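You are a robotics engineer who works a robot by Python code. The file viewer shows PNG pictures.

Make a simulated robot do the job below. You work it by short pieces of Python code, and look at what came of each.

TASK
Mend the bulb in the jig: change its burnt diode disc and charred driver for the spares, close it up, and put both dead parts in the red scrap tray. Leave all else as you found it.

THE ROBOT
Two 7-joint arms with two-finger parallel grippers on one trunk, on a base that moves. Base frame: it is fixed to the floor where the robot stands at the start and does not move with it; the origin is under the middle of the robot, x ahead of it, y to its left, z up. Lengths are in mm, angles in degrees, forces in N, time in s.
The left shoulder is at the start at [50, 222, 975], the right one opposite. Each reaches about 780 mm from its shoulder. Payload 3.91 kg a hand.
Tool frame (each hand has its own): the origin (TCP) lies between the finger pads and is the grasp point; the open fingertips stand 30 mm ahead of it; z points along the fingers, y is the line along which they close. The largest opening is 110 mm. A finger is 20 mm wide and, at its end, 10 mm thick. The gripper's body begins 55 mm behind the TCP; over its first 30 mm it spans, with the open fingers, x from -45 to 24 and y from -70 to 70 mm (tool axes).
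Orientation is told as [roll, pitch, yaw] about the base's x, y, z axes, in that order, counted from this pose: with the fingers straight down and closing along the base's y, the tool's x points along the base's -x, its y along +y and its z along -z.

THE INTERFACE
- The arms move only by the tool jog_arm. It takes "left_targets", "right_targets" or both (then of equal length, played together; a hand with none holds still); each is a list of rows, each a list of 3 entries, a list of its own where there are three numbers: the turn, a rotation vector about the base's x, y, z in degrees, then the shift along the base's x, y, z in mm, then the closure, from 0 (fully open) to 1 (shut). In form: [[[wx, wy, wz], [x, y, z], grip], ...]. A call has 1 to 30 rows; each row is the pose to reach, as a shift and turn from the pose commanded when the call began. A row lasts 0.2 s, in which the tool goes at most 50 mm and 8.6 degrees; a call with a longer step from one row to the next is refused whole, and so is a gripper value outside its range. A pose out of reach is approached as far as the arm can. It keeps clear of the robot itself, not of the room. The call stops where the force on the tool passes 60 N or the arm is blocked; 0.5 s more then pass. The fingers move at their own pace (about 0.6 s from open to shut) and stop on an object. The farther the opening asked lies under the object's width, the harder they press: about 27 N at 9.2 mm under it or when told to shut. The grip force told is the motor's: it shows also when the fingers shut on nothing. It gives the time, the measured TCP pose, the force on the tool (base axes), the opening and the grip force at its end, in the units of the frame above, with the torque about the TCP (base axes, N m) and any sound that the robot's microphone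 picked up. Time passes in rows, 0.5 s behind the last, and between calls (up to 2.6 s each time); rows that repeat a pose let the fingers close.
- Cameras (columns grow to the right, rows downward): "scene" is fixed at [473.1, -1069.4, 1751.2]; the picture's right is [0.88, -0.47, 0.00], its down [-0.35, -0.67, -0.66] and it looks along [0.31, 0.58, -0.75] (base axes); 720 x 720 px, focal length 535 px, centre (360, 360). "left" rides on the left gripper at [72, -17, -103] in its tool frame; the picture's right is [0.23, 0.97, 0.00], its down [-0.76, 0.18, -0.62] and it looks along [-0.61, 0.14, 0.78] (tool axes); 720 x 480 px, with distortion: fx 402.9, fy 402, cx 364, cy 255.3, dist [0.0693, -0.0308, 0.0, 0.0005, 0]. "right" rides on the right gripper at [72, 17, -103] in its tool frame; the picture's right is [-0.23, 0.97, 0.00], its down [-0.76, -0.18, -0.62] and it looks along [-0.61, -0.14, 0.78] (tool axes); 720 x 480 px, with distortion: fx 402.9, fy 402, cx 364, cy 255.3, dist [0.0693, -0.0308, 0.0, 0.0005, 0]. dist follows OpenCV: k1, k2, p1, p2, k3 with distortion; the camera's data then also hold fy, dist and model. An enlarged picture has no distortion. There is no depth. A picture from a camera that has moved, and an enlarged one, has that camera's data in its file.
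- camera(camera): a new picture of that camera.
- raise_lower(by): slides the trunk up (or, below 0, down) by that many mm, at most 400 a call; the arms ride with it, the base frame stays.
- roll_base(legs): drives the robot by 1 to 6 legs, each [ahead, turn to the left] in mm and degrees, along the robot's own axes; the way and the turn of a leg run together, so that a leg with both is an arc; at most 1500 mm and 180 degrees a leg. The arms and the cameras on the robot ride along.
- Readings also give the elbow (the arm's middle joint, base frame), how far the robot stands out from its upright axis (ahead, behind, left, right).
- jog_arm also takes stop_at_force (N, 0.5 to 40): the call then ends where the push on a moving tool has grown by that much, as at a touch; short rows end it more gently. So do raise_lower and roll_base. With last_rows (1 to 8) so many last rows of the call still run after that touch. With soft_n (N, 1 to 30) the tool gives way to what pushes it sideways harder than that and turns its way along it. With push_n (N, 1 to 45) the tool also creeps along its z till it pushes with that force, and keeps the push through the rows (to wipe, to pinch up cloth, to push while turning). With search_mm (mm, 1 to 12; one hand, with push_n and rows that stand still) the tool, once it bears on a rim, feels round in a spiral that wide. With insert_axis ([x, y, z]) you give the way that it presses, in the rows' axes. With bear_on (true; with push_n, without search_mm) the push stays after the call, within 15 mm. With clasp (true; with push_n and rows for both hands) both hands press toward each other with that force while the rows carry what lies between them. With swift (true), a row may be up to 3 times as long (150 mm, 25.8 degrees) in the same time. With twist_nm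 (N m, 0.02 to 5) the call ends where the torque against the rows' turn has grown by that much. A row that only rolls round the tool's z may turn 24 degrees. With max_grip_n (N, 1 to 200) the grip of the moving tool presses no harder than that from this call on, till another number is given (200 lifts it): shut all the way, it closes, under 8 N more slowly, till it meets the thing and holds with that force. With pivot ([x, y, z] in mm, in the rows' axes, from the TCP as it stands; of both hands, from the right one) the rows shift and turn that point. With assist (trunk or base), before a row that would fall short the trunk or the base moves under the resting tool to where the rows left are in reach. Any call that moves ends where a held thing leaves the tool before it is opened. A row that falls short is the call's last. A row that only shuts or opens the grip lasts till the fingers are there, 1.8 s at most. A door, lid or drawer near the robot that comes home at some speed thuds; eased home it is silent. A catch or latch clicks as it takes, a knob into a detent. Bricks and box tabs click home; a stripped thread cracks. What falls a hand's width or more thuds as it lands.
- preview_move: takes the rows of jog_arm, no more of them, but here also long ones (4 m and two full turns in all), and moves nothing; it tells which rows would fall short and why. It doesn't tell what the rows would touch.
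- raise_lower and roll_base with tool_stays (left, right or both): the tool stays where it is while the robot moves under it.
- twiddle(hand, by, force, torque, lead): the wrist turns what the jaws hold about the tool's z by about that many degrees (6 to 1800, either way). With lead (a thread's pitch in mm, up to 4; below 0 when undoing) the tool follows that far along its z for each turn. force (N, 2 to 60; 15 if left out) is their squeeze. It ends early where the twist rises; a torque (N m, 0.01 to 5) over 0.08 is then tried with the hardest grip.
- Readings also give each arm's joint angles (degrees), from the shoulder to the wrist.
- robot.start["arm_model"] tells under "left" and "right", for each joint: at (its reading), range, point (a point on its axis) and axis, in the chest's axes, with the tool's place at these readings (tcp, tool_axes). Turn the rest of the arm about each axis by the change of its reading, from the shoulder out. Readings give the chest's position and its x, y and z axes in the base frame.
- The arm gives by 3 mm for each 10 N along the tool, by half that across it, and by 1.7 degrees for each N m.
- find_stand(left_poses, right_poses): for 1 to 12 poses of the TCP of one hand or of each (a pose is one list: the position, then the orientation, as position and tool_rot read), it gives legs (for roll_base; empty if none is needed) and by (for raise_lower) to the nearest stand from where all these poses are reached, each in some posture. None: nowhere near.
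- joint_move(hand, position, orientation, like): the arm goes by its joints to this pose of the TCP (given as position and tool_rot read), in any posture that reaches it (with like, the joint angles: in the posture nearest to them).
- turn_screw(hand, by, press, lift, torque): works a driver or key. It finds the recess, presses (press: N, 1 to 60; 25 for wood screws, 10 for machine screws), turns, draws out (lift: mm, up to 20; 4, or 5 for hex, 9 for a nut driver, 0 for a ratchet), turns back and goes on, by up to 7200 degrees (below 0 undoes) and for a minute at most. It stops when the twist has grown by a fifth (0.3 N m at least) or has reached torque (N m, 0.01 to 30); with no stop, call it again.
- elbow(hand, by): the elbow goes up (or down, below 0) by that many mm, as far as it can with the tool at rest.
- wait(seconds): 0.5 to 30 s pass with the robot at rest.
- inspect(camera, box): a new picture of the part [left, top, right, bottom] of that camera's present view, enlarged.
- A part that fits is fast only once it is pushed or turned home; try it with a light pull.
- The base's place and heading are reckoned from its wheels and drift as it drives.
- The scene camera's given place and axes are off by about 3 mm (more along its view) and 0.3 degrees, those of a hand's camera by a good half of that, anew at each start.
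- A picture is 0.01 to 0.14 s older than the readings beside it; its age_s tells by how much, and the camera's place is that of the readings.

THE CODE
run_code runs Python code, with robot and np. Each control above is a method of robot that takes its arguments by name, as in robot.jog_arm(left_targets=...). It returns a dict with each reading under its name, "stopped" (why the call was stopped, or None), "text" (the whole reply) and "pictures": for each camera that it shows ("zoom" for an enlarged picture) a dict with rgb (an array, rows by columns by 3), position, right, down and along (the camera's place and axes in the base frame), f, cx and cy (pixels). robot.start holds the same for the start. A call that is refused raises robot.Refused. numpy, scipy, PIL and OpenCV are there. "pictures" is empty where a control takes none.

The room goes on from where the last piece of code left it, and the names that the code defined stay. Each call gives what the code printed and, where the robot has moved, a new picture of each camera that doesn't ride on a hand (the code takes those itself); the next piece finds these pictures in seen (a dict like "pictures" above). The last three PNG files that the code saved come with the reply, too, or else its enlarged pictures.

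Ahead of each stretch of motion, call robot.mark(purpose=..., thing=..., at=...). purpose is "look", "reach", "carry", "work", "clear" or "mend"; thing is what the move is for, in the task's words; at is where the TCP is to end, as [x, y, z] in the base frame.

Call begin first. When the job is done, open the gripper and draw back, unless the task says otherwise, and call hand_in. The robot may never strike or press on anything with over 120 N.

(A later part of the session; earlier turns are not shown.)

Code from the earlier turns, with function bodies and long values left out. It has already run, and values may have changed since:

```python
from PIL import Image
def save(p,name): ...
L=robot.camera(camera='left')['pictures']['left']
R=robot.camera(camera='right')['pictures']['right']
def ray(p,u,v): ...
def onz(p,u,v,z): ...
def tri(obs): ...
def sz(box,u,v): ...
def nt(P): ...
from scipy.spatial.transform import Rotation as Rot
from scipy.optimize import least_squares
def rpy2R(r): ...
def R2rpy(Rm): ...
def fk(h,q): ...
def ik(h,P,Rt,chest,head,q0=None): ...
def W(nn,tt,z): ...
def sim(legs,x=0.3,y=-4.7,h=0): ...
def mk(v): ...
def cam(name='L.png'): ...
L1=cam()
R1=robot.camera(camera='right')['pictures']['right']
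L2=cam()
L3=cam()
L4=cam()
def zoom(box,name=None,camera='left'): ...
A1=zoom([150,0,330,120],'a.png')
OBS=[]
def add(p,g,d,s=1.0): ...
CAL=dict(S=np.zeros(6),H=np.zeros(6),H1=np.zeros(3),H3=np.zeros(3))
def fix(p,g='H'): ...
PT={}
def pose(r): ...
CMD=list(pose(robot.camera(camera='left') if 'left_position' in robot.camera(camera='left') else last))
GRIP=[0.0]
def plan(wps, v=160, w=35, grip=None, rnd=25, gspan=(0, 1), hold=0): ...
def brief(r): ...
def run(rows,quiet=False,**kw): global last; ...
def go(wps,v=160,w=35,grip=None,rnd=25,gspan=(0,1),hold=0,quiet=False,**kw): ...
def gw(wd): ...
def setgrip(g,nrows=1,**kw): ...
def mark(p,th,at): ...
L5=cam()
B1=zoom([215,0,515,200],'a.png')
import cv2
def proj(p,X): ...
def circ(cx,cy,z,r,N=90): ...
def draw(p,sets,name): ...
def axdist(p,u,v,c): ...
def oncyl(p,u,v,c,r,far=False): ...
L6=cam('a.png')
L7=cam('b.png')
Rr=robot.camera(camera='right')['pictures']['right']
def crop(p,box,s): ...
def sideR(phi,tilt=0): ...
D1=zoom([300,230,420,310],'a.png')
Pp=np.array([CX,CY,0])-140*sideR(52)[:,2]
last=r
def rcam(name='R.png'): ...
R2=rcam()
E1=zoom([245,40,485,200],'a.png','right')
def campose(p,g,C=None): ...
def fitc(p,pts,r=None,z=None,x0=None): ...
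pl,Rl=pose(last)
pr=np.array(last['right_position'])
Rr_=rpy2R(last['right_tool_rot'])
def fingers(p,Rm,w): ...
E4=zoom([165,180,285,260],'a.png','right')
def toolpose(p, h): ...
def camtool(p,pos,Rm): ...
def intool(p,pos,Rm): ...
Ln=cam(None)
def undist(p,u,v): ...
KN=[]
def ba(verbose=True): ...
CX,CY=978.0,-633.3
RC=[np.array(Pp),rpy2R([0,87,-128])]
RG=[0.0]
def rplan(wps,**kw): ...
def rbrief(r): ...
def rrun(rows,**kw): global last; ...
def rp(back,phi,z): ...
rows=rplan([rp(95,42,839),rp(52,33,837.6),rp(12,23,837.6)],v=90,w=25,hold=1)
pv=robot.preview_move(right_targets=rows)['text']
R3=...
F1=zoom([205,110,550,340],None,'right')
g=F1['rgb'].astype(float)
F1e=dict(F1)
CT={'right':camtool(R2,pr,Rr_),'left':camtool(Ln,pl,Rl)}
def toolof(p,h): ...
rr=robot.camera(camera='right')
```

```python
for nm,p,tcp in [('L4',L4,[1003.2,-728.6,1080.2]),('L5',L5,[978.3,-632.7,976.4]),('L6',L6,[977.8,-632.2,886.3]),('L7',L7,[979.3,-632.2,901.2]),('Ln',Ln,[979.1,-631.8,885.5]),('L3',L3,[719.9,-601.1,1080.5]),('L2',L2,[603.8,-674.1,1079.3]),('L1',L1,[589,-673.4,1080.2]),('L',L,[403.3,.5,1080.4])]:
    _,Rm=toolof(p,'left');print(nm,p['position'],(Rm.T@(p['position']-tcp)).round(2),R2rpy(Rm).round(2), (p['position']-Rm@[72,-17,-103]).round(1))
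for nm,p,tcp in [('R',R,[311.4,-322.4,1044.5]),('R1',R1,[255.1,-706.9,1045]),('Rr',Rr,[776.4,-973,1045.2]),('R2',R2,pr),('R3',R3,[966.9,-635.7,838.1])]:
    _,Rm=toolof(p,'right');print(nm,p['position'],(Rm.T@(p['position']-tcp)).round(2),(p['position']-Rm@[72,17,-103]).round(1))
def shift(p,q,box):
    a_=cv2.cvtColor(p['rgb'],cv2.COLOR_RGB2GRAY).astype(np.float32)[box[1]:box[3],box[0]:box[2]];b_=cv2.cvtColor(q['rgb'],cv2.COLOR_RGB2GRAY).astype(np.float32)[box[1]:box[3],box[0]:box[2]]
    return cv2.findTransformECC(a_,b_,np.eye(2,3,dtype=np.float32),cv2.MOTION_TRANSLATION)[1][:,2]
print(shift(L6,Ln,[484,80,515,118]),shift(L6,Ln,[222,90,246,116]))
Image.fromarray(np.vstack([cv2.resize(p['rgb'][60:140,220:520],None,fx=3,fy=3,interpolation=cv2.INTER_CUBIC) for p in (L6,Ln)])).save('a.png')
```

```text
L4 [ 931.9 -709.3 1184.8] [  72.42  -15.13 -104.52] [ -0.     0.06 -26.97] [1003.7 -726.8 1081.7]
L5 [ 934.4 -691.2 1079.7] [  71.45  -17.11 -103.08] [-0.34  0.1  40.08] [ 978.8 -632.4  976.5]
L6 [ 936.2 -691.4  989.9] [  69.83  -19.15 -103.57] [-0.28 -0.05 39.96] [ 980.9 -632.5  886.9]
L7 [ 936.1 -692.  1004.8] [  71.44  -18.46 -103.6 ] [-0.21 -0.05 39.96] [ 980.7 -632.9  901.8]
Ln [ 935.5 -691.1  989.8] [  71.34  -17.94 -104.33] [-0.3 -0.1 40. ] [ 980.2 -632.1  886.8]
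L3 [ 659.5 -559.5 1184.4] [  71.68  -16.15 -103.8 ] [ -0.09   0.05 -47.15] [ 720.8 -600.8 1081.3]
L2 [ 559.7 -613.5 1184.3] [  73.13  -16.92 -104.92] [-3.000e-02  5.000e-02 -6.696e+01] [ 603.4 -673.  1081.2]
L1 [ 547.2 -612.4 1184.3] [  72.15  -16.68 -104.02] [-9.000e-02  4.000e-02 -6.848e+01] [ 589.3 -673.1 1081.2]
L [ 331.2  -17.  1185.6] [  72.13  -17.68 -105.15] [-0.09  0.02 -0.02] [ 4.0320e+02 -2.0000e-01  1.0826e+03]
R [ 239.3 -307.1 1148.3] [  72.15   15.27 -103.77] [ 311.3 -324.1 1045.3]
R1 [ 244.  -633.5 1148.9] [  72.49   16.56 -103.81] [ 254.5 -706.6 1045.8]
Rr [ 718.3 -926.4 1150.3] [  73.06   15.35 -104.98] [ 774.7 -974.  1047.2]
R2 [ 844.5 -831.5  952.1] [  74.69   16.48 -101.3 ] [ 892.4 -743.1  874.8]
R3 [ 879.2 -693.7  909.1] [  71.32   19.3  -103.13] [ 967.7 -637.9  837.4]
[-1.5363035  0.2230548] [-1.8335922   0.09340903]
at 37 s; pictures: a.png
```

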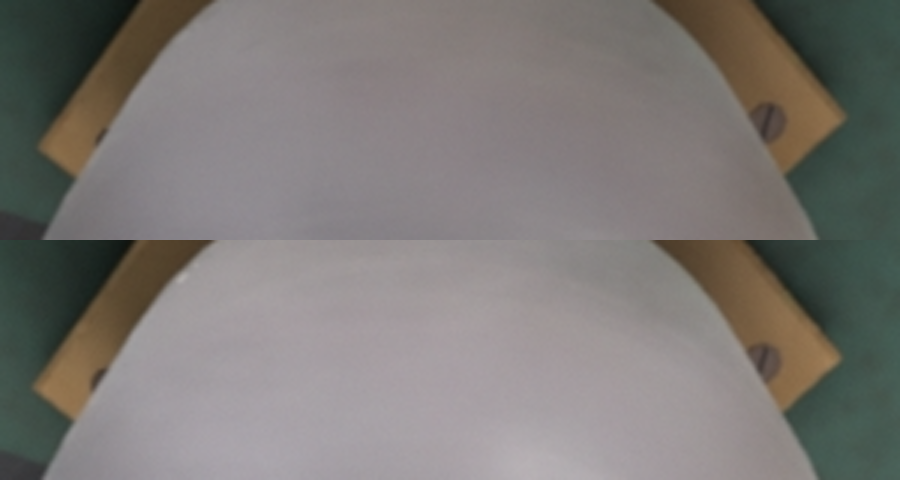

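```python
def mount(h):
    s=1 if h=='left' else -1
    al=np.array([-0.6077,0.1425*s,0.7813]);al/=np.linalg.norm(al);ri=np.array([0.2283*s,0.9736,0]);ri-=al*(ri@al);ri/=np.linalg.norm(ri)
    return np.array([72,-17*s,-103.3]),np.c_[ri,np.cross(al,ri),al]
def nom(p,h):
    o,Rc=mount(h);q=dict(p);q.update(position=o,right=Rc[:,0],down=Rc[:,1],along=Rc[:,2]);return q
KN=[(nom(k[0],'left' if k[1]=='H' else 'right'),)+k[1:] for k in KN]
def at_pose(p,h,pos,Rm):
    q=fix(nom(p,h),'H' if h=='left' else 'R')
    q.update(position=np.array(pos)+Rm@q['position'],right=Rm@q['right'],down=Rm@q['down'],along=Rm@q['along']);return q
ST={}
def skey(p): return tuple(np.round(p['position'],0))
def ba(verbose=True,only=None):
    names=[k for k in dict.fromkeys(o[2] for o in OBS) if sum(o[2]==k for o in OBS)>1]
    sts=list(dict.fromkeys(skey(o[0]) for o in OBS if o[1] in 'HR'))
    X0=[tri([(o[0],o[3],o[4]) for o in OBS if o[2]==k])[0] for k in names];NP=24+6*len(sts)
    def un(x): return dict(S=x[:6],H=x[6:12],H1=x[12:15],H3=x[15:18],R=x[18:24]),dict(zip(sts,x[24:NP].reshape(-1,6))),dict(zip(names,x[NP:].reshape(-1,3)))
    sig=np.r_[[12,12,4,.3,.3,1, 1.5,1.5,2,.18,.18,.18, 8,8,.7, 8,8,.7,1.5,1.5,2,.18,.18,.18],[.9,.9,.9,.06,.06,.06]*len(sts)]
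    ob=[o for o in OBS if o[2] in names]+KN
    def f(x):
        C,S_,X=un(x);res=[];cache={}
        for p,g,k,u,v,s in ob:
            if id(p) not in cache:
                o,Rc=campose(p,g,C);e=S_.get(skey(p))
                cache[id(p)]=(o,Rc) if e is None else (o+e[:3],Rot.from_rotvec(np.radians(e[3:])).as_matrix()@Rc)
            o,Rc=cache[id(p)];c=Rc.T@((X[k] if isinstance(k,str) else k)-o)
            res+=[(p['f']*c[0]/c[2]+p['cx']-u)/s,(p['f']*c[1]/c[2]+p['cy']-v)/s]
        return np.r_[res,x[:NP]/sig]
    s=least_squares(f,np.r_[np.zeros(NP),np.ravel(X0)]);C,S_,X=un(s.x);CAL.update(C);PT.update(X);ST.update(S_)
    sd=np.sqrt(np.diag(np.linalg.inv(s.jac.T@s.jac)))
    if verbose:
        print('rms',np.sqrt(np.mean(s.fun**2)).round(2),{k:v.round(2).tolist() for k,v in C.items()},'sdH',sd[6:12].round(2),'sdR',sd[18:24].round(2))
        print([v[:3].round(1).tolist() for v in S_.values()])
        for i,k in enumerate(names):
            if only is None or k.startswith(only): print(k,X[k].round(1),sd[NP+3*i:NP+3+3*i].round(1))
        for o,e in zip(ob,s.fun[:2*len(ob)].reshape(-1,2)):
            if np.abs(e).max()>2: print('  out',o[1],o[2],o[3],o[4],e.round(1))
add(F1,'R',dict(J_fr=(609,330.5)),1.5)
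ba()
Fp=at_pose(F1,'right',RC[0],rpy2R(last['right_tool_rot']))
seam2=[(85,311),(130,331),(200,343),(260,344),(360,329),(440,302),(520,263),(580,217),(615,175)]
print(RC[0],fitc(Fp,seam2,r=45),fitc(Fp,[(240,393),(330,386),(420,365),(500,331)],r=45))
```

```text
rms 0.31 {'S': [3.9, -8.93, -4.08, -0.28, 0.25, -0.38], 'H': [0.65, -0.29, 1.22, -0.13, 0.01, 0.02], 'H1': [3.33, -2.86, -0.34], 'H3': [2.73, -4.03, -0.24], 'R': [-1.32, 0.32, -1.84, -0.01, -0.0, 0.05]} sdH [0.41 0.34 0.45 0.1  0.12 0.1 ] sdR [0.44 0.45 0.4  0.16 0.14 0.11]
[[-0.1, 0.0, -0.1], [0.5, 0.6, 0.4], [-0.7, -0.1, -0.1], [0.2, -0.7, -0.6], [0.0, 0.4, 0.1]]
J_nl [ 931.6 -601.6  775.9] [0.6 0.8 1.3]
J_fr [1024.2 -665.8  775.9] [0.9 0.7 1.3]
J_nr [ 945.8 -680.1  776.1] [0.7 0.7 1.4]
S_fl [ 999.9 -737.8  770. ] [0.9 0.6 1.5]
S_nl [ 935.4 -749.5  770.2] [1.1 0.8 1.9]
S_fr [1025.7 -880.8  769.8] [1.1 0.9 1.9]
S_nr [ 961.3 -892.5  769.3] [0.9 0.9 1.9]
knob [ 972.8 -777.3  795.7] [0.8 0.6 1.6]
dtop [ 978.  -633.7  908. ] [0.8 0.7 1.1]
R_fr [1193.5 -521.8  769.6] [1.9 1.5 2.1]
R_nr [1128.5 -533.9  770.4] [2.7 2.3 4.4]
[ 966.95394176 -637.98877354  837.6       ] (array([ 979.56, -633.  ,  849.17]), np.float64(0.18)) (array([ 975.69, -635.48,  845.46]), np.float64(0.07))
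at 37 s; pictures: none, as the robot has not moved
```

```python
rrun([[[0,0,0],[0,0,0],1.0]])
R4=rcam(None)
mark('work','dome of the bulb',[CX,CY,903])
r=go([([CX+0.3,CY-0.6,903],None)],v=20,stop_at_force=38);rbrief(r)
R5=rcam();zoom([410,370,530,490],'c.png','scene');
```

```text
t 38.1 pos [979.1, -631.7, 885.5] rot [-0.3, -0.1, 40.1] F [-0.5, 0.3, 2.6] M [-0.01, -0.05, 0.0] w 88.7 gf 27.7 q [126.3, 28.8, -108.0, 117.3, -61.4, 77.3, -32.9] elb [1042.3, -354.1, 1124.6] chest [645.0, -544.6, 974.7]
  >> left_mean force: [0.0, 0.17, 3.09]
  >> right_mean force: [0.32, -0.49, 0.16]
  >> right joints allow a turn about the tool's z of: [140.0, -140.0]
  RIGHT pos [967.0, -636.2, 838.1] axes z [0.921 0.389 0.   ] y [ 0.389 -0.921 -0.   ] F [0.3, -1.1, -0.2] M [-0.04, 0.0, 0.0] w 87.9 gf 27.1 q [36.1, 31.7, -78.4, 137.2, -28.4, -46.0, -114.6] elb [666.8, -961.3, 764.5]
t 40.0 pos [979.9, -632.8, 901.9] rot [-0.2, -0.1, 40.1] F [-0.6, 0.1, 0.3] M [-0.01, -0.02, 0.05] w 88.7 gf 27.4 q [127.6, 29.1, -106.3, 115.9, -59.3, 79.8, -33.8] elb [1042.7, -353.4, 1134.9] chest [645.1, -544.6, 974.7]
  >> left joints allow a turn about the tool's z of: [150.0, -240.0]
  >> heard: pop
  RIGHT pos [967.1, -636.2, 838.1] axes z [0.921 0.389 0.003] y [ 0.389 -0.921 -0.002] F [0.1, 0.1, 0.0] M [0.01, -0.09, 0.0] w 87.9 gf 26.8 q [36.1, 31.7, -78.4, 137.2, -28.5, -46.0, -114.6] elb [666.8, -961.3, 764.5]
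at 40 s; pictures: scene, R.png, c.png
```

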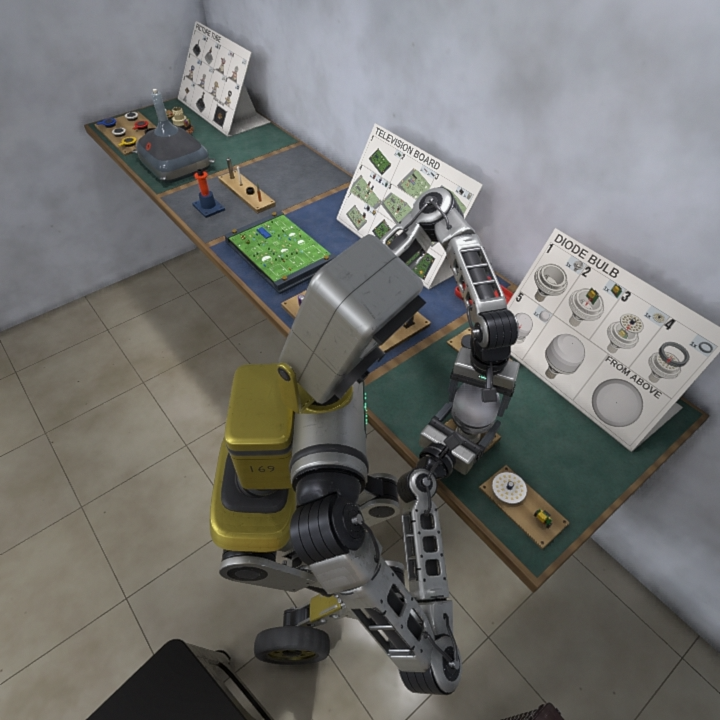

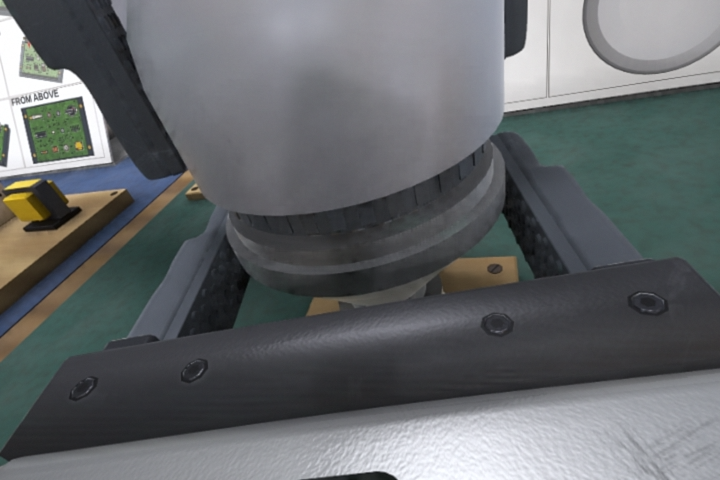

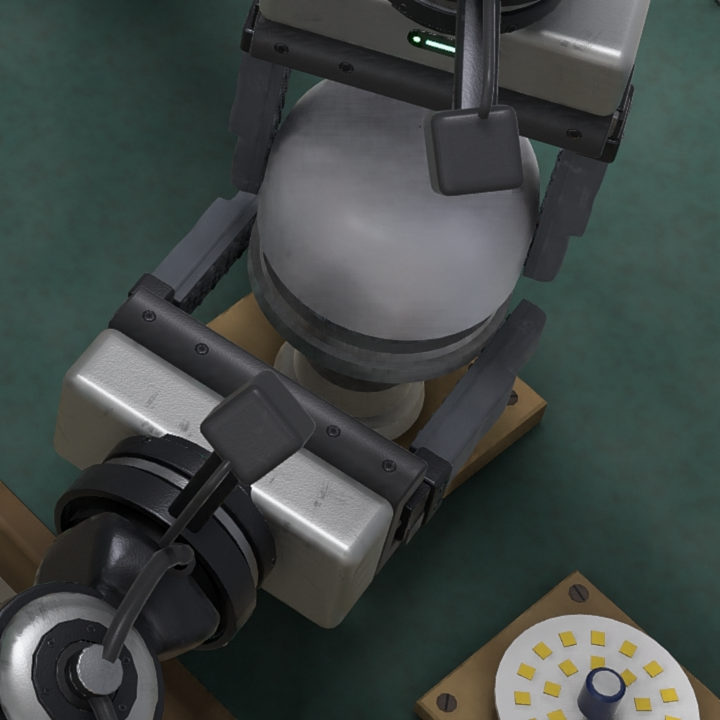

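```python
J=np.array([CX,CY,774.]);ang=np.radians(10.25);n=np.array([np.cos(ang),np.sin(ang),0]);t=np.array([-n[1],n[0],0])
DOME_ON=CMD[0].copy()
Gd=zoom([205,90,550,320],None,'right')
DP=W(128,-160,0)[:2];print(DP)
mark('carry','dome of the bulb',[*DP,797])
rows=plan([([*DOME_ON[:2],948],None),([*DP,935],None),([*DP,806],None)],v=170,rnd=22)
pv=robot.preview_move(left_targets=rows)['text'];print(len(rows),pv)
assert pv.startswith('every row')
run(rows)
r=go([([*DP,788],None)],v=14,stop_at_force=3)
cam();
```

```text
[1132.42817657 -767.9697378 ]
14 every row is in reach
t 43.2 pos [1133.6, -767.3, 806.4] rot [0.0, 0.0, 40.2] F [-0.3, -0.2, -0.6] M [0.06, 0.01, 0.01] w 88.7 gf 27.2 q [104.7, 5.0, -113.0, 60.5, -66.2, 79.2, -62.8] elb [1050.6, -493.6, 1041.6] chest [645.1, -544.7, 974.9]
  >> left joints allow a turn about the tool's z of: [110.0, -240.0]
t 45.2 pos [1132.4, -766.4, 795.6] rot [0.0, 0.0, 40.2] F [-0.1, -0.2, 1.1] M [-0.03, -0.06, -0.02] w 88.7 gf 27.1 q [103.6, 5.0, -113.3, 60.6, -66.9, 78.2, -62.6] elb [1055.0, -495.0, 1036.7] chest [645.1, -544.6, 974.8]
  >> left joints allow a turn about the tool's z of: [110.0, -240.0]
  >> stopped in row 7 (left hand): the force on the tool changed by as much as was asked; the commanded pose now lies on the row's line, as far along as the tool got
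at 45 s; pictures: scene, L.png
```

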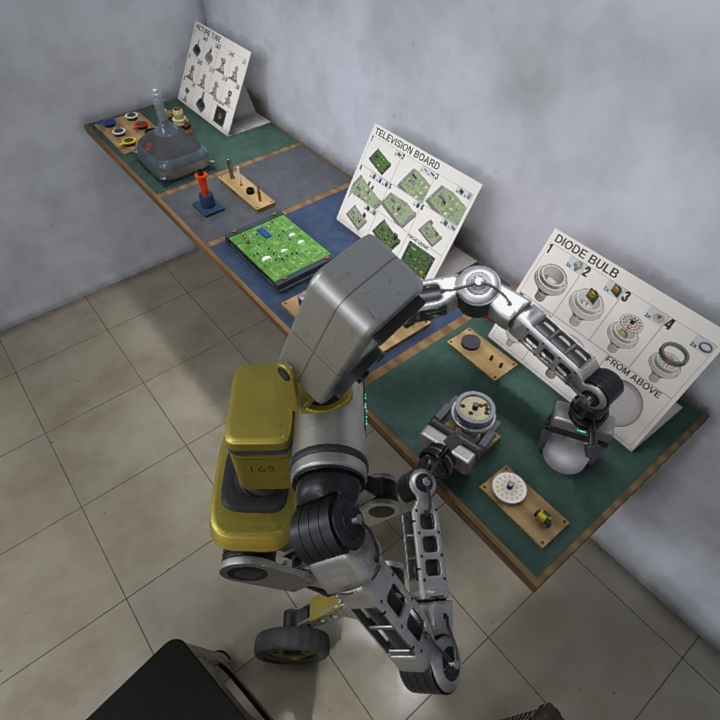

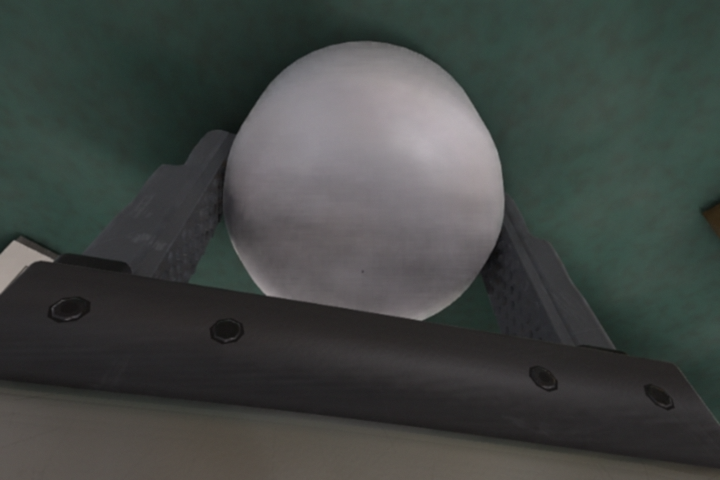

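```python
CMD[:]=[np.array([*DP,795.3]),rpy2R([0,0,40])];DOME_MAT=CMD[0].copy()
OFF=np.array([0.7,1.2,0.3])
LOG=[]
def run(rows,quiet=False,**kw):
    global last
    r=robot.jog_arm(left_targets=rows,**kw);last=r;GRIP[0]=rows[-1][2]
    pm,Rm=pose(r)
    if r['stopped'] and "row's line" in r['text']:
        Q=np.array([[0]*6]+[x[1]+x[0] for x in rows],float);ss=np.linspace(0,len(rows),len(rows)*50+1)
        Qi=np.array([np.interp(ss,np.arange(len(Q)),Q[:,i]) for i in range(6)]).T
        m=np.r_[pm-OFF-CMD[0],np.degrees(Rot.from_matrix(Rm@CMD[1].T).as_rotvec())]
        q=Qi[np.argmin(np.linalg.norm((Qi-m)*[1,1,1,5,5,5],axis=1))]
        CMD[0]=CMD[0]+q[:3];CMD[1]=Rot.from_rotvec(np.radians(q[3:])).as_matrix()@CMD[1]
    elif r['stopped'] or 'push_n' in kw or 'soft_n' in kw: CMD[:]=[pm-OFF,Rm]
    else:
        CMD[0]=CMD[0]+np.array(rows[-1][1]);CMD[1]=Rot.from_rotvec(np.radians(rows[-1][0])).as_matrix()@CMD[1]
    LOG.append((r['time'],CMD[0].copy(),pm))
    if not quiet: brief(r);print('   CMD',CMD[0].round(1),R2rpy(CMD[1]).round(1),'meas-CMD',(pm-CMD[0]).round(1))
    return r
G1=zoom([205,20,535,240],'a.png','right');G2=zoom([435,370,515,450],'b.png','scene')
cx,cy=979.3,-633.0
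draw(at_pose(G1,'right',RC[0],RC[1]),[circ(cx,cy,849.2,45,40),circ(cx,cy,862,40,40),circ(cx,cy,873,40,40)],'c.png')
```

```text
at 45 s; pictures: a.png, b.png, c.png
```

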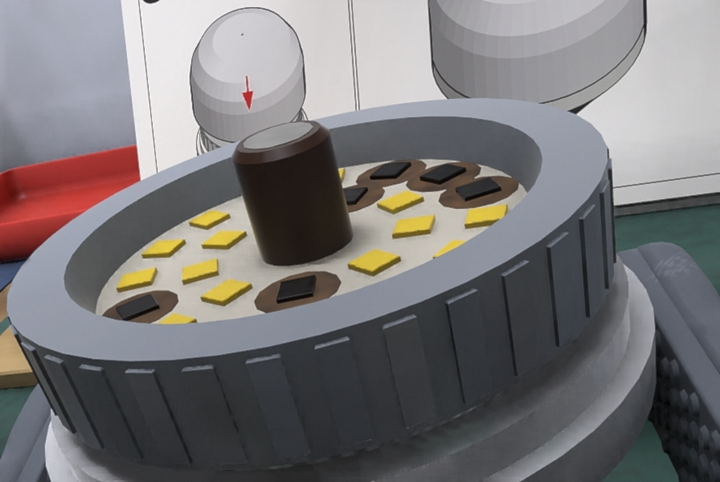

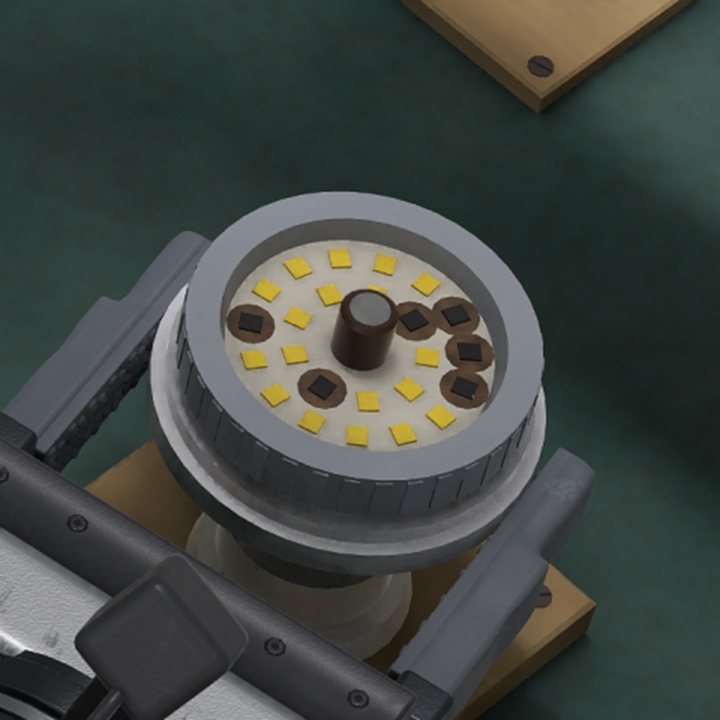

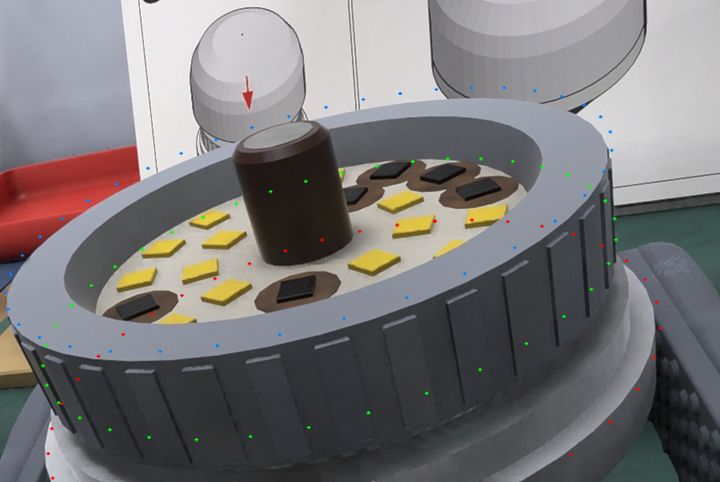

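```python
Gp=at_pose(G1,'right',RC[0],RC[1])
top=[(8,300),(60,355),(150,362),(300,337),(450,291),(560,228),(608,160),(560,108),(480,98),(380,107),(190,162),(90,207),(35,252)]
for z in (870,871,872): print(z,fitc(Gp,top,z=z,x0=[CX,CY,40]))
print(fitc(Gp,[(85,447),(205,469),(275,461),(345,446),(410,428),(470,402),(525,372),(572,338)],r=40))
mark('clear','dome of the bulb',[*DP,860])
setgrip(gw(102),quiet=True)
LX,LY=978.5,-633.8
mark('reach','ring of the bulb',[LX,LY,889])
go([([*DP,905],None),([LX+70,LY-60,948],None),([LX,LY,935],None)],v=170,rnd=35)
L8=cam();H1=zoom([215,10,515,210],'a.png')
```

```text
870 (array([ 983.14, -630.15,   41.21]), np.float64(1.55))
871 (array([ 980.53, -631.71,   40.2 ]), np.float64(1.51))
872 (array([ 977.92, -633.27,   39.19]), np.float64(1.47))
(array([ 975.8 , -634.23,  860.96]), np.float64(0.33))
t 48.5 pos [979.9, -632.8, 935.2] rot [-0.1, 0.0, 40.2] F [-0.1, 0.4, -0.4] M [-0.02, 0.01, -0.02] w 102.7 gf 0.1 q [130.0, 29.2, -103.6, 112.8, -55.4, 84.1, -35.5] elb [1034.4, -350.1, 1142.6] chest [643.9, -543.7, 974.5]
  >> left joints allow a turn about the tool's z of: [150.0, -240.0]
   CMD [ 978.5 -633.8  935. ] [ 0.  0. 40.] meas-CMD [1.4 1.  0.2]
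at 49 s; pictures: scene, L.png, a.png
```

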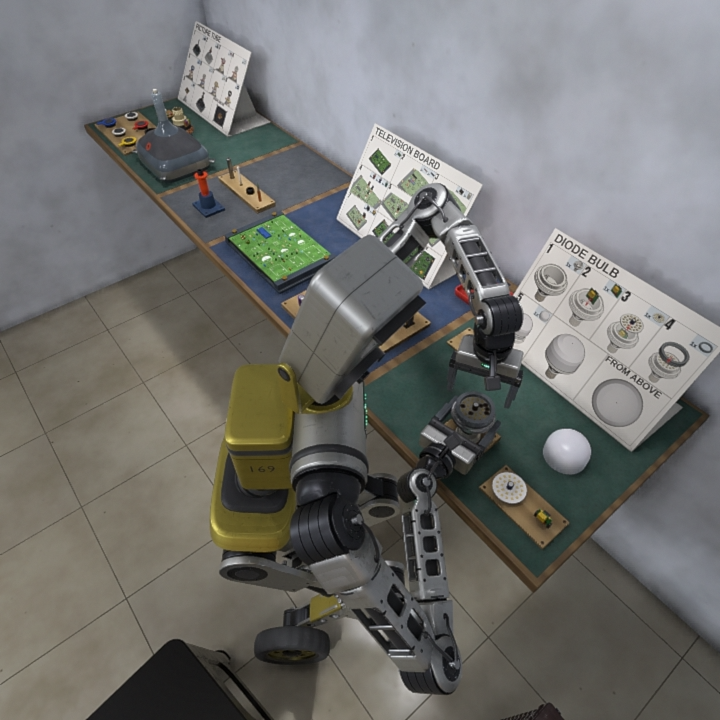

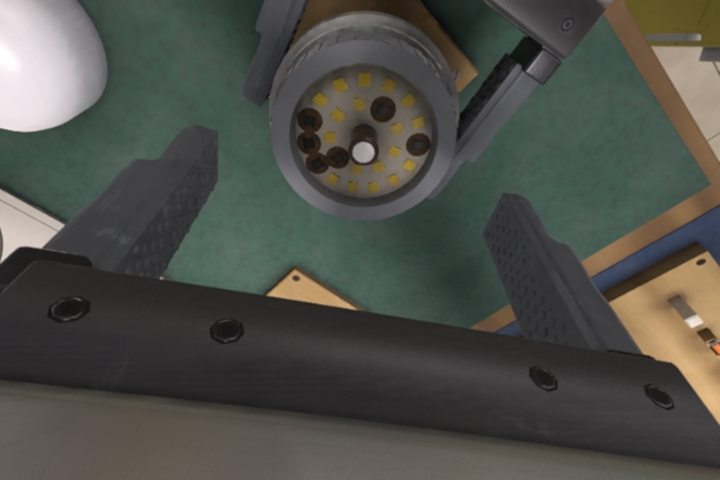

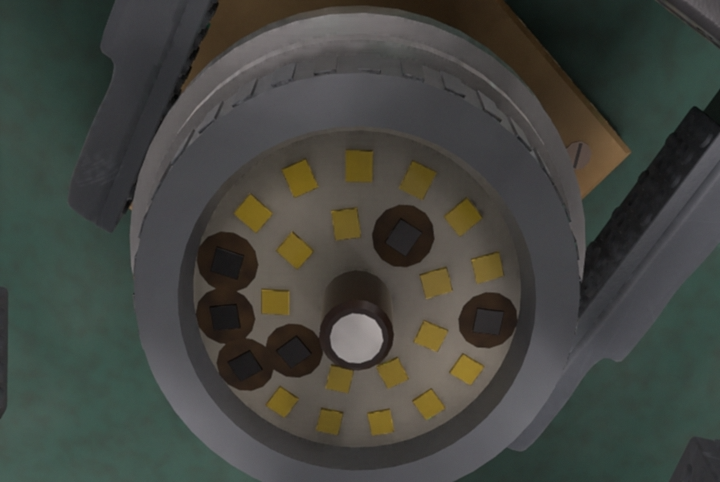

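```python
dH=dict(o_k=(356,337.5),o_A=(403,236),o_B=(488,320),o_C=(227,263),o_D=(226,317),o_E=(246,364))
dR=dict(o_k=(278,135.5),o_A=(296,286),o_B=(138,304),o_C=(478,187),o_D=(442,172),o_E=(390,169))
dS=dict(o_k=(369,307),o_A=(322,386),o_B=(251,322),o_C=(465,386),o_D=(470,352),o_E=(455,315),R_nr=(540,66))
add(H1,'H',dH,1.5);add(H1,'H',dict(J_nl=(578,155)),2);add(G1,'R',dR,2);add(G2,'S',dS,2)
H2=zoom([240,245,360,325],'a.png')
ba(only=('o_','J_'))
Hp=at_pose(H1,'left',CMD[0],pose(last)[1])
for k in dH: print(k,tri([(Hp,*dH[k]),(Gp,*dR[k])]))
inner=[(178,290),(190,230),(230,172),(290,138),(356,128),(430,142),(490,181),(527,240),(535,300),(515,375),(460,437),(400,464),(340,469),(270,447),(205,385)]
for z in (870,871,872,873): print(z,fitc(Hp,inner,z=z,x0=[CX,CY,32]))
print(np.mean([l[2]-l[1] for l in LOG],0))
```

```text
rms 0.32 {'S': [3.29, -9.68, -5.06, -0.25, 0.21, -0.37], 'H': [0.64, -0.24, 1.24, -0.12, 0.01, 0.03], 'H1': [2.98, -2.73, -0.35], 'H3': [2.59, -3.84, -0.26], 'R': [-1.35, 0.3, -1.92, -0.03, 0.01, 0.06]} sdH [0.4  0.33 0.44 0.1  0.12 0.1 ] sdR [0.42 0.44 0.38 0.15 0.13 0.11]
[[-0.1, -0.1, -0.1], [0.7, 0.5, 0.2], [-0.6, -0.2, -0.1], [0.3, -0.8, -0.8], [-0.3, 0.3, 0.3], [-0.1, 0.5, 0.5]]
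J_nl [ 931.8 -601.5  775.3] [0.5 0.7 1.1]
J_fr [1024.4 -665.9  775.5] [0.8 0.6 1.2]
J_nr [ 946.  -680.1  775.6] [0.7 0.7 1.3]
o_k [ 978.3 -633.5  881.2] [0.6 0.6 0.8]
o_A [ 964.1 -638.8  867.7] [0.6 0.6 0.9]
o_B [ 960.5 -617.1  867.8] [0.6 0.7 0.9]
o_C [ 992.1 -653.6  867.4] [0.7 0.6 0.9]
o_D [ 998.9 -646.2  867.4] [0.7 0.6 0.9]
o_E [1002.  -636.9  867.5] [0.7 0.6 0.9]
o_k (array([ 976.35299634, -635.17426451,  881.36431966]), [0.78, 0.78])
o_A (array([ 962.32069648, -640.48493411,  868.19013982]), [0.8, 0.8])
o_B (array([ 958.60317869, -619.09140084,  868.36951831]), [0.6, 0.6])
o_C (array([ 990.08685056, -654.86641274,  867.68620976]), [0.8, 0.8])
o_D (array([ 996.82912726, -647.52327843,  867.69945005]), [0.76, 0.76])
o_E (array([ 999.91720176, -638.31966204,  867.75157007]), [0.77, 0.77])
870 (array([ 977.31, -634.95,   31.92]), np.float64(0.4))
871 (array([ 977.06, -635.29,   31.73]), np.float64(0.4))
872 (array([ 976.8 , -635.63,   31.54]), np.float64(0.4))
873 (array([ 976.54, -635.98,   31.35]), np.float64(0.4))
[0.63591171 1.2848689  0.2       ]
at 49 s; pictures: a.png
```

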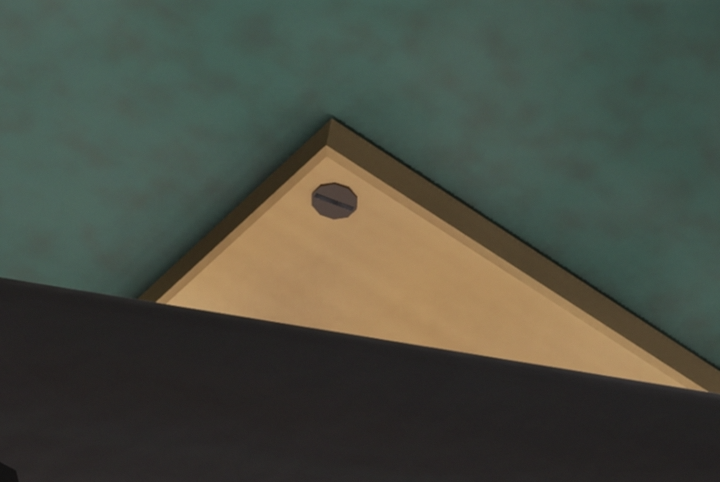

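```python
add(H2,'H',dict(R_nr=(335,201)),2)
LX,LY=977.3,-635.0
go([([LX,LY,889.5],None)],v=90,grip=gw(92),quiet=True)
r=setgrip(1.0);rbrief(r)
RING_ON=CMD[0].copy()
G3=zoom([205,20,535,240],'a.png','right');H3=zoom([215,70,515,270],None)
mark('work','ring of the bulb',[LX,LY,893])
r=robot.twiddle(hand='left',by=-180,force=27,torque=1.2,lead=-2);last=r;brief(r);rbrief(r)
G4=zoom([205,20,535,240],'b.png','right');cam();
```

```text
t 51.2 pos [979.1, -633.4, 889.4] rot [0.0, -0.1, 40.2] F [0.0, 0.3, 0.3] M [-0.01, 0.01, 0.0] w 78.9 gf 26.7 q [126.4, 28.6, -107.4, 116.8, -60.8, 78.0, -32.9] elb [1044.9, -356.5, 1132.2] chest [644.1, -545.2, 974.7]
  >> left_mean force: [-0.13, 0.72, 0.22]
  >> right_mean force: [0.07, -0.55, 0.4]
  >> left joints allow a turn about the tool's z of: [150.0, -240.0]
   CMD [ 977.3 -635.   889.5] [ 0.  0. 40.] meas-CMD [ 1.8  1.6 -0.1]
  RIGHT pos [966.8, -638.9, 837.7] axes z [0.922 0.388 0.003] y [ 0.388 -0.922 -0.002] F [-0.7, -1.6, -0.4] M [0.03, -0.05, -0.02] w 87.9 gf 26.9 q [36.0, 31.8, -78.4, 137.2, -28.5, -45.9, -114.5] elb [665.2, -962.8, 765.5]
t 56.5 pos [975.2, -634.0, 892.1] rot [-0.3, -0.1, -139.6] F [-0.3, 0.3, -0.3] M [0.0, 0.01, 0.02] w 98.2 gf 0.0 q [149.4, 15.9, -132.2, 116.4, -38.4, 59.0, 129.7] elb [961.2, -380.2, 1218.3] chest [644.1, -545.1, 975.1]
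  >> left_mean force: [0.22, -0.51, -1.3]
  >> right_mean force: [0.35, 0.4, 0.53]
  >> fingers rolled: -180.0
  >> strokes: 2
  RIGHT pos [967.0, -638.7, 837.7] axes z [0.922 0.388 0.004] y [ 0.388 -0.922 -0.003] F [0.8, -0.3, 0.0] M [0.0, -0.07, -0.03] w 87.9 gf 26.9 q [35.9, 31.7, -78.4, 137.1, -28.6, -45.9, -114.5] elb [665.2, -962.8, 765.5]
at 57 s; pictures: scene, a.png, b.png, L.png
```

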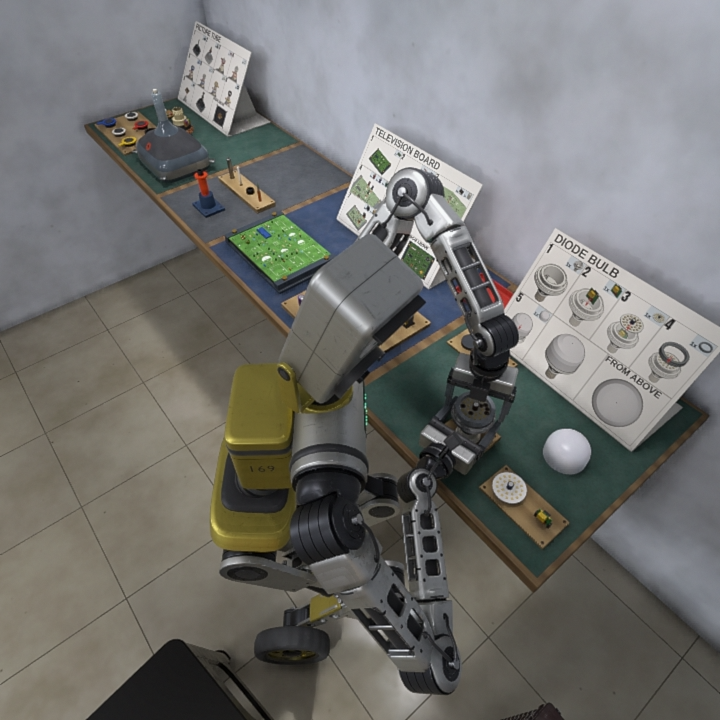

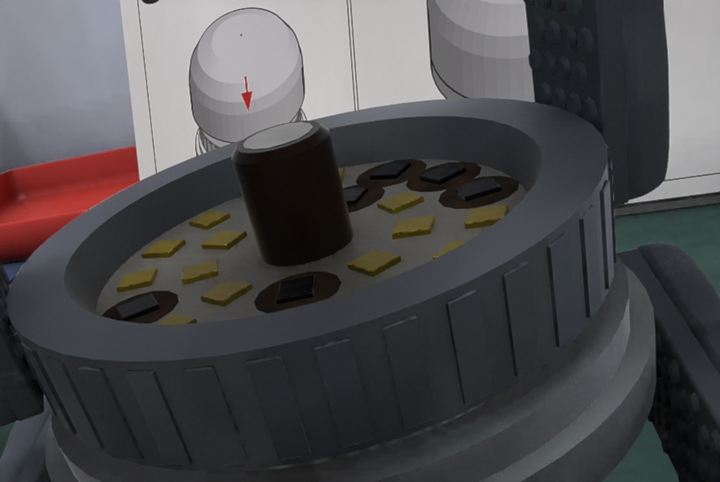

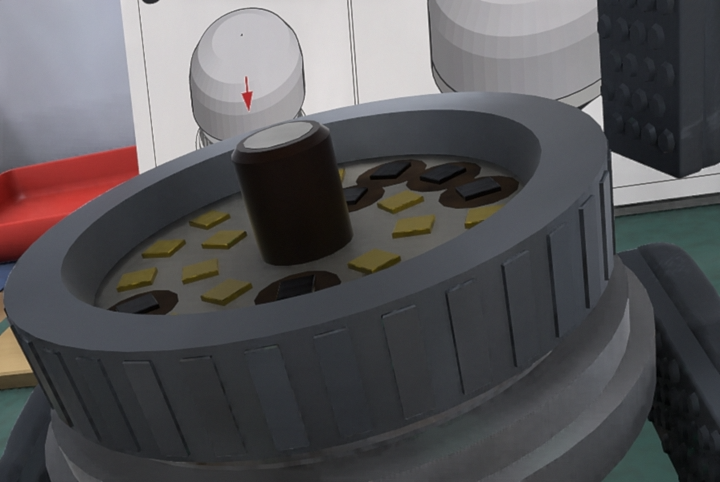

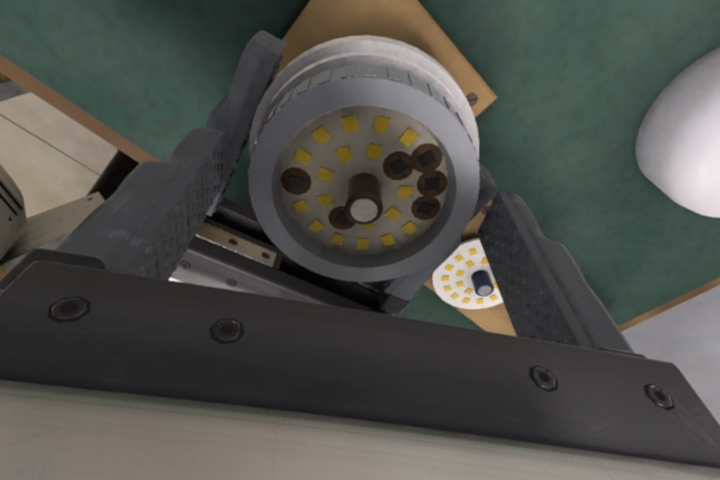

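```python
H4=zoom([215,70,515,270],'a.png');save(H3,'b.png')
for bx_ in ([330,290,450,350],[420,85,530,112],[0,215,90,290]):
    print(shift(G3,G4,bx_))
Pq=np.array([[CX-36,CY-17,871.5],[CX-36,CY-17,872.5]]);print(proj(Gp,Pq))
print(H4['position']-pose(last)[1]@mount('left')[0], H3['position']-rpy2R([0,0,40.1])@mount('left')[0])
```

```text
[ -0.88944227 -11.218457  ]
[-3.5465677 -5.4477267]
[-8.774391   0.9501784]
[[295.73922257 350.44857672]
 [292.99609835 341.40480139]]
[ 977.49924475 -633.71558868  893.33822574] [ 978.92423916 -632.71943484  890.1       ]
at 57 s; pictures: a.png, b.png
```

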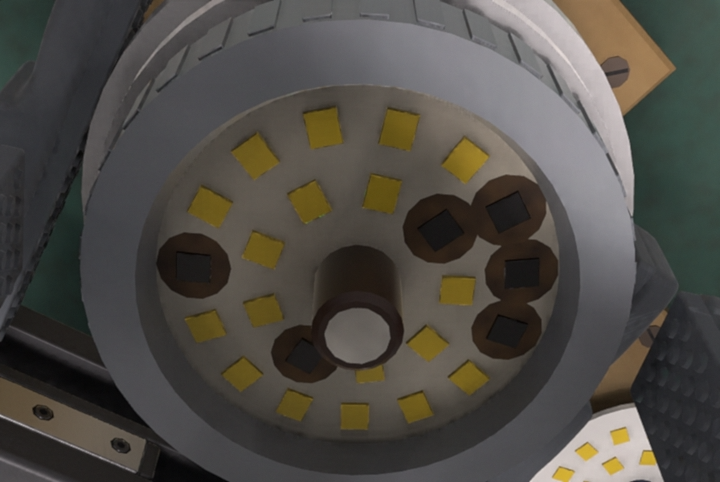

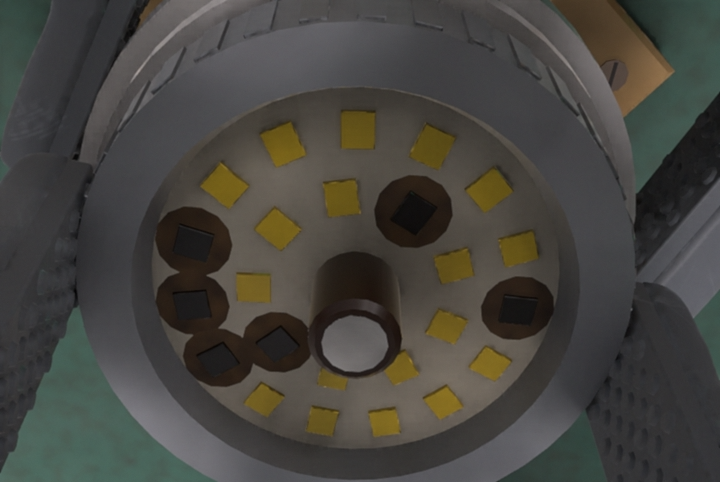

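```python
add(H3,'H',dict(o_k=(355,343.5),o_A=(413.5,211),o_B=(518,309),o_C=(193,243),o_D=(191,304),o_E=(218,357),J_nl=(612,76)),1.5)
add(H4,'H',dict(o_k=(357.5,335.5),o_B=(193,267),o_C=(507,329),o_D=(522,271),o_E=(507,211),J_fr=(614,72)),1.5)
ba(only=('o_','J_'))
def pnp(p,h,d,pos0,R0_,fixrot=True):
    def f(x):
        q=at_pose(p,h,x[:3],Rot.from_rotvec(np.radians(x[3:])).as_matrix()@R0_)
        return np.r_[np.ravel([proj(q,PT[k])[0]-v for k,v in d.items()])/1.5,x[3:]/0.07]
    s=least_squares(f,np.r_[pos0,0,0,0]);return s.x[:3].round(2),np.abs(s.fun).max().round(1)
def obs_of(p): return {o[2]:(o[3],o[4]) for o in OBS if o[0] is p}
for p in (H1,H3,H4): print(pnp(p,'left',obs_of(p),CMD[0],toolof(p,'left')[1]))
r=robot.twiddle(hand='left',by=-720,force=20,torque=1.2,lead=-2.4);last=r;brief(r);rbrief(r)
G5=zoom([205,20,535,240],'b.png','right');cam();
```

```text
rms 0.36 {'S': [2.47, -10.98, -4.87, -0.2, 0.19, -0.37], 'H': [0.65, -0.14, 1.25, -0.1, 0.01, 0.03], 'H1': [2.53, -2.03, -0.39], 'H3': [2.5, -2.97, -0.33], 'R': [-1.3, 0.32, -1.89, -0.02, -0.01, 0.07]} sdH [0.35 0.31 0.43 0.09 0.11 0.1 ] sdR [0.41 0.42 0.38 0.14 0.13 0.1 ]
[[0.0, -0.0, -0.1], [0.9, 0.8, 0.0], [-0.2, -0.1, -0.0], [0.3, -0.9, -1.1], [-0.5, 0.3, -0.1], [-0.1, 0.4, 0.3], [-0.1, 0.1, 0.7], [-0.3, -0.4, 0.0]]
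J_nl [ 932.2 -600.9  774.5] [0.4 0.6 1. ]
J_fr [1024.6 -665.7  774.9] [0.5 0.4 0.9]
J_nr [ 946.2 -679.8  774.8] [0.6 0.6 1.1]
o_k [ 978.2 -633.5  881. ] [0.4 0.4 0.6]
o_A [ 964.1 -638.8  867.3] [0.4 0.4 0.7]
o_B [ 960.6 -616.8  867.3] [0.4 0.5 0.7]
o_C [ 992.1 -653.5  866.9] [0.4 0.4 0.7]
o_D [ 999.1 -646.2  866.9] [0.5 0.4 0.7]
o_E [1002.2 -636.7  866.9] [0.5 0.4 0.7]
(array([ 979.57, -632.06,  936.66]), np.float64(0.7))
(array([ 978.96, -632.72,  891.16]), np.float64(1.2))
(array([ 977.29, -634.14,  893.26]), np.float64(0.6))
t 81.1 pos [975.9, -635.5, 900.4] rot [0.2, 0.0, -99.3] F [0.3, -0.3, 1.1] M [-0.01, 0.01, 0.0] w 79.2 gf 16.1 q [148.1, 18.3, -129.2, 116.1, -41.0, 62.0, 172.4] elb [972.6, -373.6, 1213.6] chest [644.1, -545.2, 975.2]
  >> fingers rolled: -580.0
  >> strokes: 4
  >> stopped: it has come off its thread and is still held
  RIGHT pos [966.8, -638.6, 837.7] axes z [0.922 0.388 0.001] y [ 0.388 -0.922 -0.001] F [0.1, -0.2, 0.5] M [-0.01, -0.03, 0.02] w 87.9 gf 27.1 q [36.0, 31.8, -78.5, 137.1, -28.5, -45.9, -114.5] elb [665.2, -962.8, 765.5]
at 81 s; pictures: scene, b.png, L.png
```

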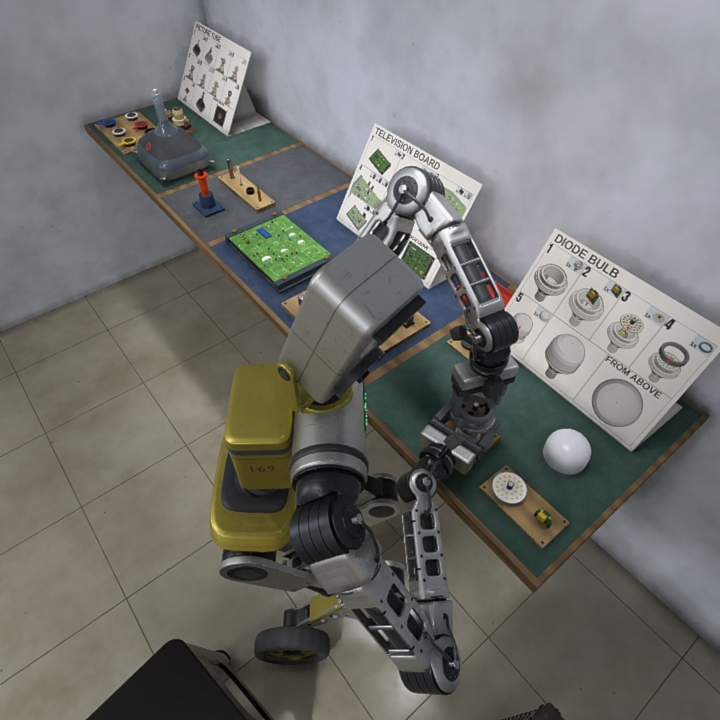

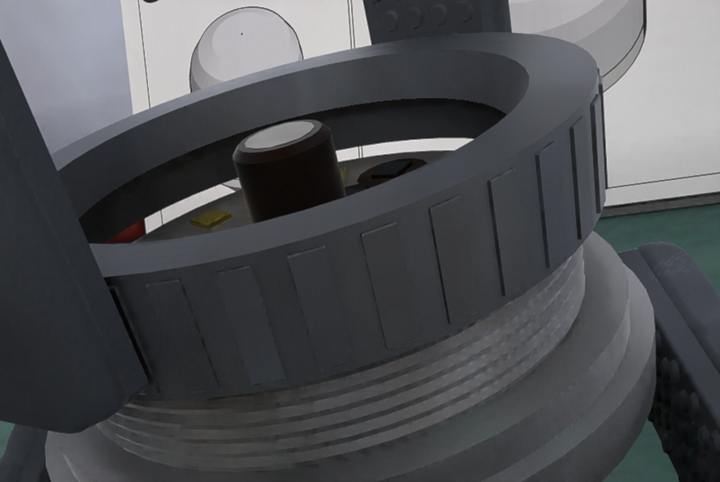

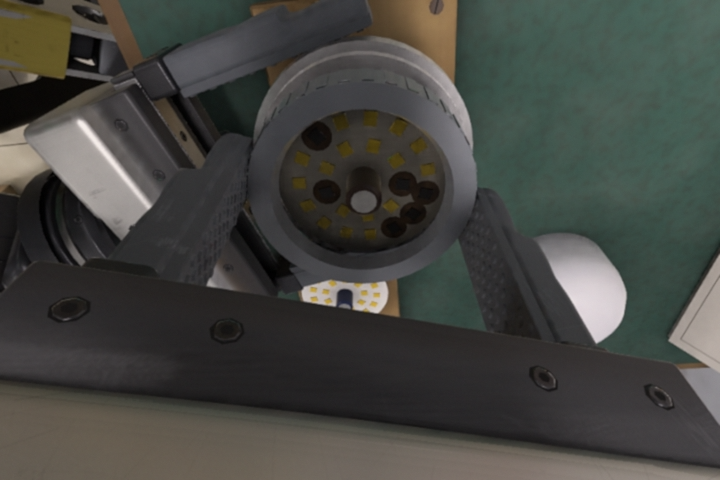

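```python
H5=zoom([215,70,515,270],'a.png')
pm,Rm=pose(last);pc=H5['position']-Rm@mount('left')[0];print(pm,pc)
OFF=np.zeros(3);LOG.clear();DOME_MAT=DOME_MAT+[1.1,1.5,0.8];DOME_ON=np.array([979.2,-632.6,886.5])
CMD[:]=[(pm+pc)/2,rpy2R([0,0,-99.3])];GRIP[0]=1.0;RING_OFF=CMD[0].copy()
RP=W(140,-30,0)[:2]
rows=plan([([*CMD[0][:2],940],None),([*RP,925],[0,0,-130]),([*RP,802],[0,0,-140])],v=170,rnd=20)
pv=robot.preview_move(left_targets=rows)['text'];print(len(rows),pv)
assert pv.startswith('every row')
mark('carry','ring of the bulb',[*RP,792])
run(rows)
r=go([([*RP,786],None)],v=14,stop_at_force=3)
cam();
```

```text
[ 975.9 -635.5  900.4] [ 977.79681452 -633.8591316   900.95997041]
12 every row is in reach
t 84.0 pos [1121.0, -637.1, 802.0] rot [0.1, 0.2, -140.0] F [0.2, 0.1, -0.3] M [-0.02, 0.02, 0.0] w 78.8 gf 26.7 q [117.9, 27.0, -125.7, 94.7, -65.4, 67.9, 121.9] elb [1064.1, -373.3, 1092.6] chest [645.4, -544.6, 975.6]
  >> left joints allow a turn about the tool's z of: [300.0, -60.0]
   CMD [1121.1 -637.9  802. ] [   0.    0. -140.] meas-CMD [-0.1  0.8  0. ]
t 85.8 pos [1120.6, -638.3, 794.3] rot [0.2, 0.3, -139.9] F [0.1, 0.3, 1.0] M [-0.01, -0.02, 0.0] w 78.8 gf 26.4 q [117.0, 26.8, -126.1, 94.7, -66.2, 66.9, 122.2] elb [1065.4, -374.2, 1089.1] chest [645.4, -544.6, 975.6]
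  >> left joints allow a turn about the tool's z of: [300.0, -60.0]
  >> stopped in row 6 (left hand): the force on the tool changed by as much as was asked; the commanded pose now lies on the row's line, as far along as the tool got
   CMD [1121.1 -637.9  794.3] [   0.    0. -140.] meas-CMD [-0.5 -0.4  0. ]
at 86 s; pictures: scene, a.png, L.png
```

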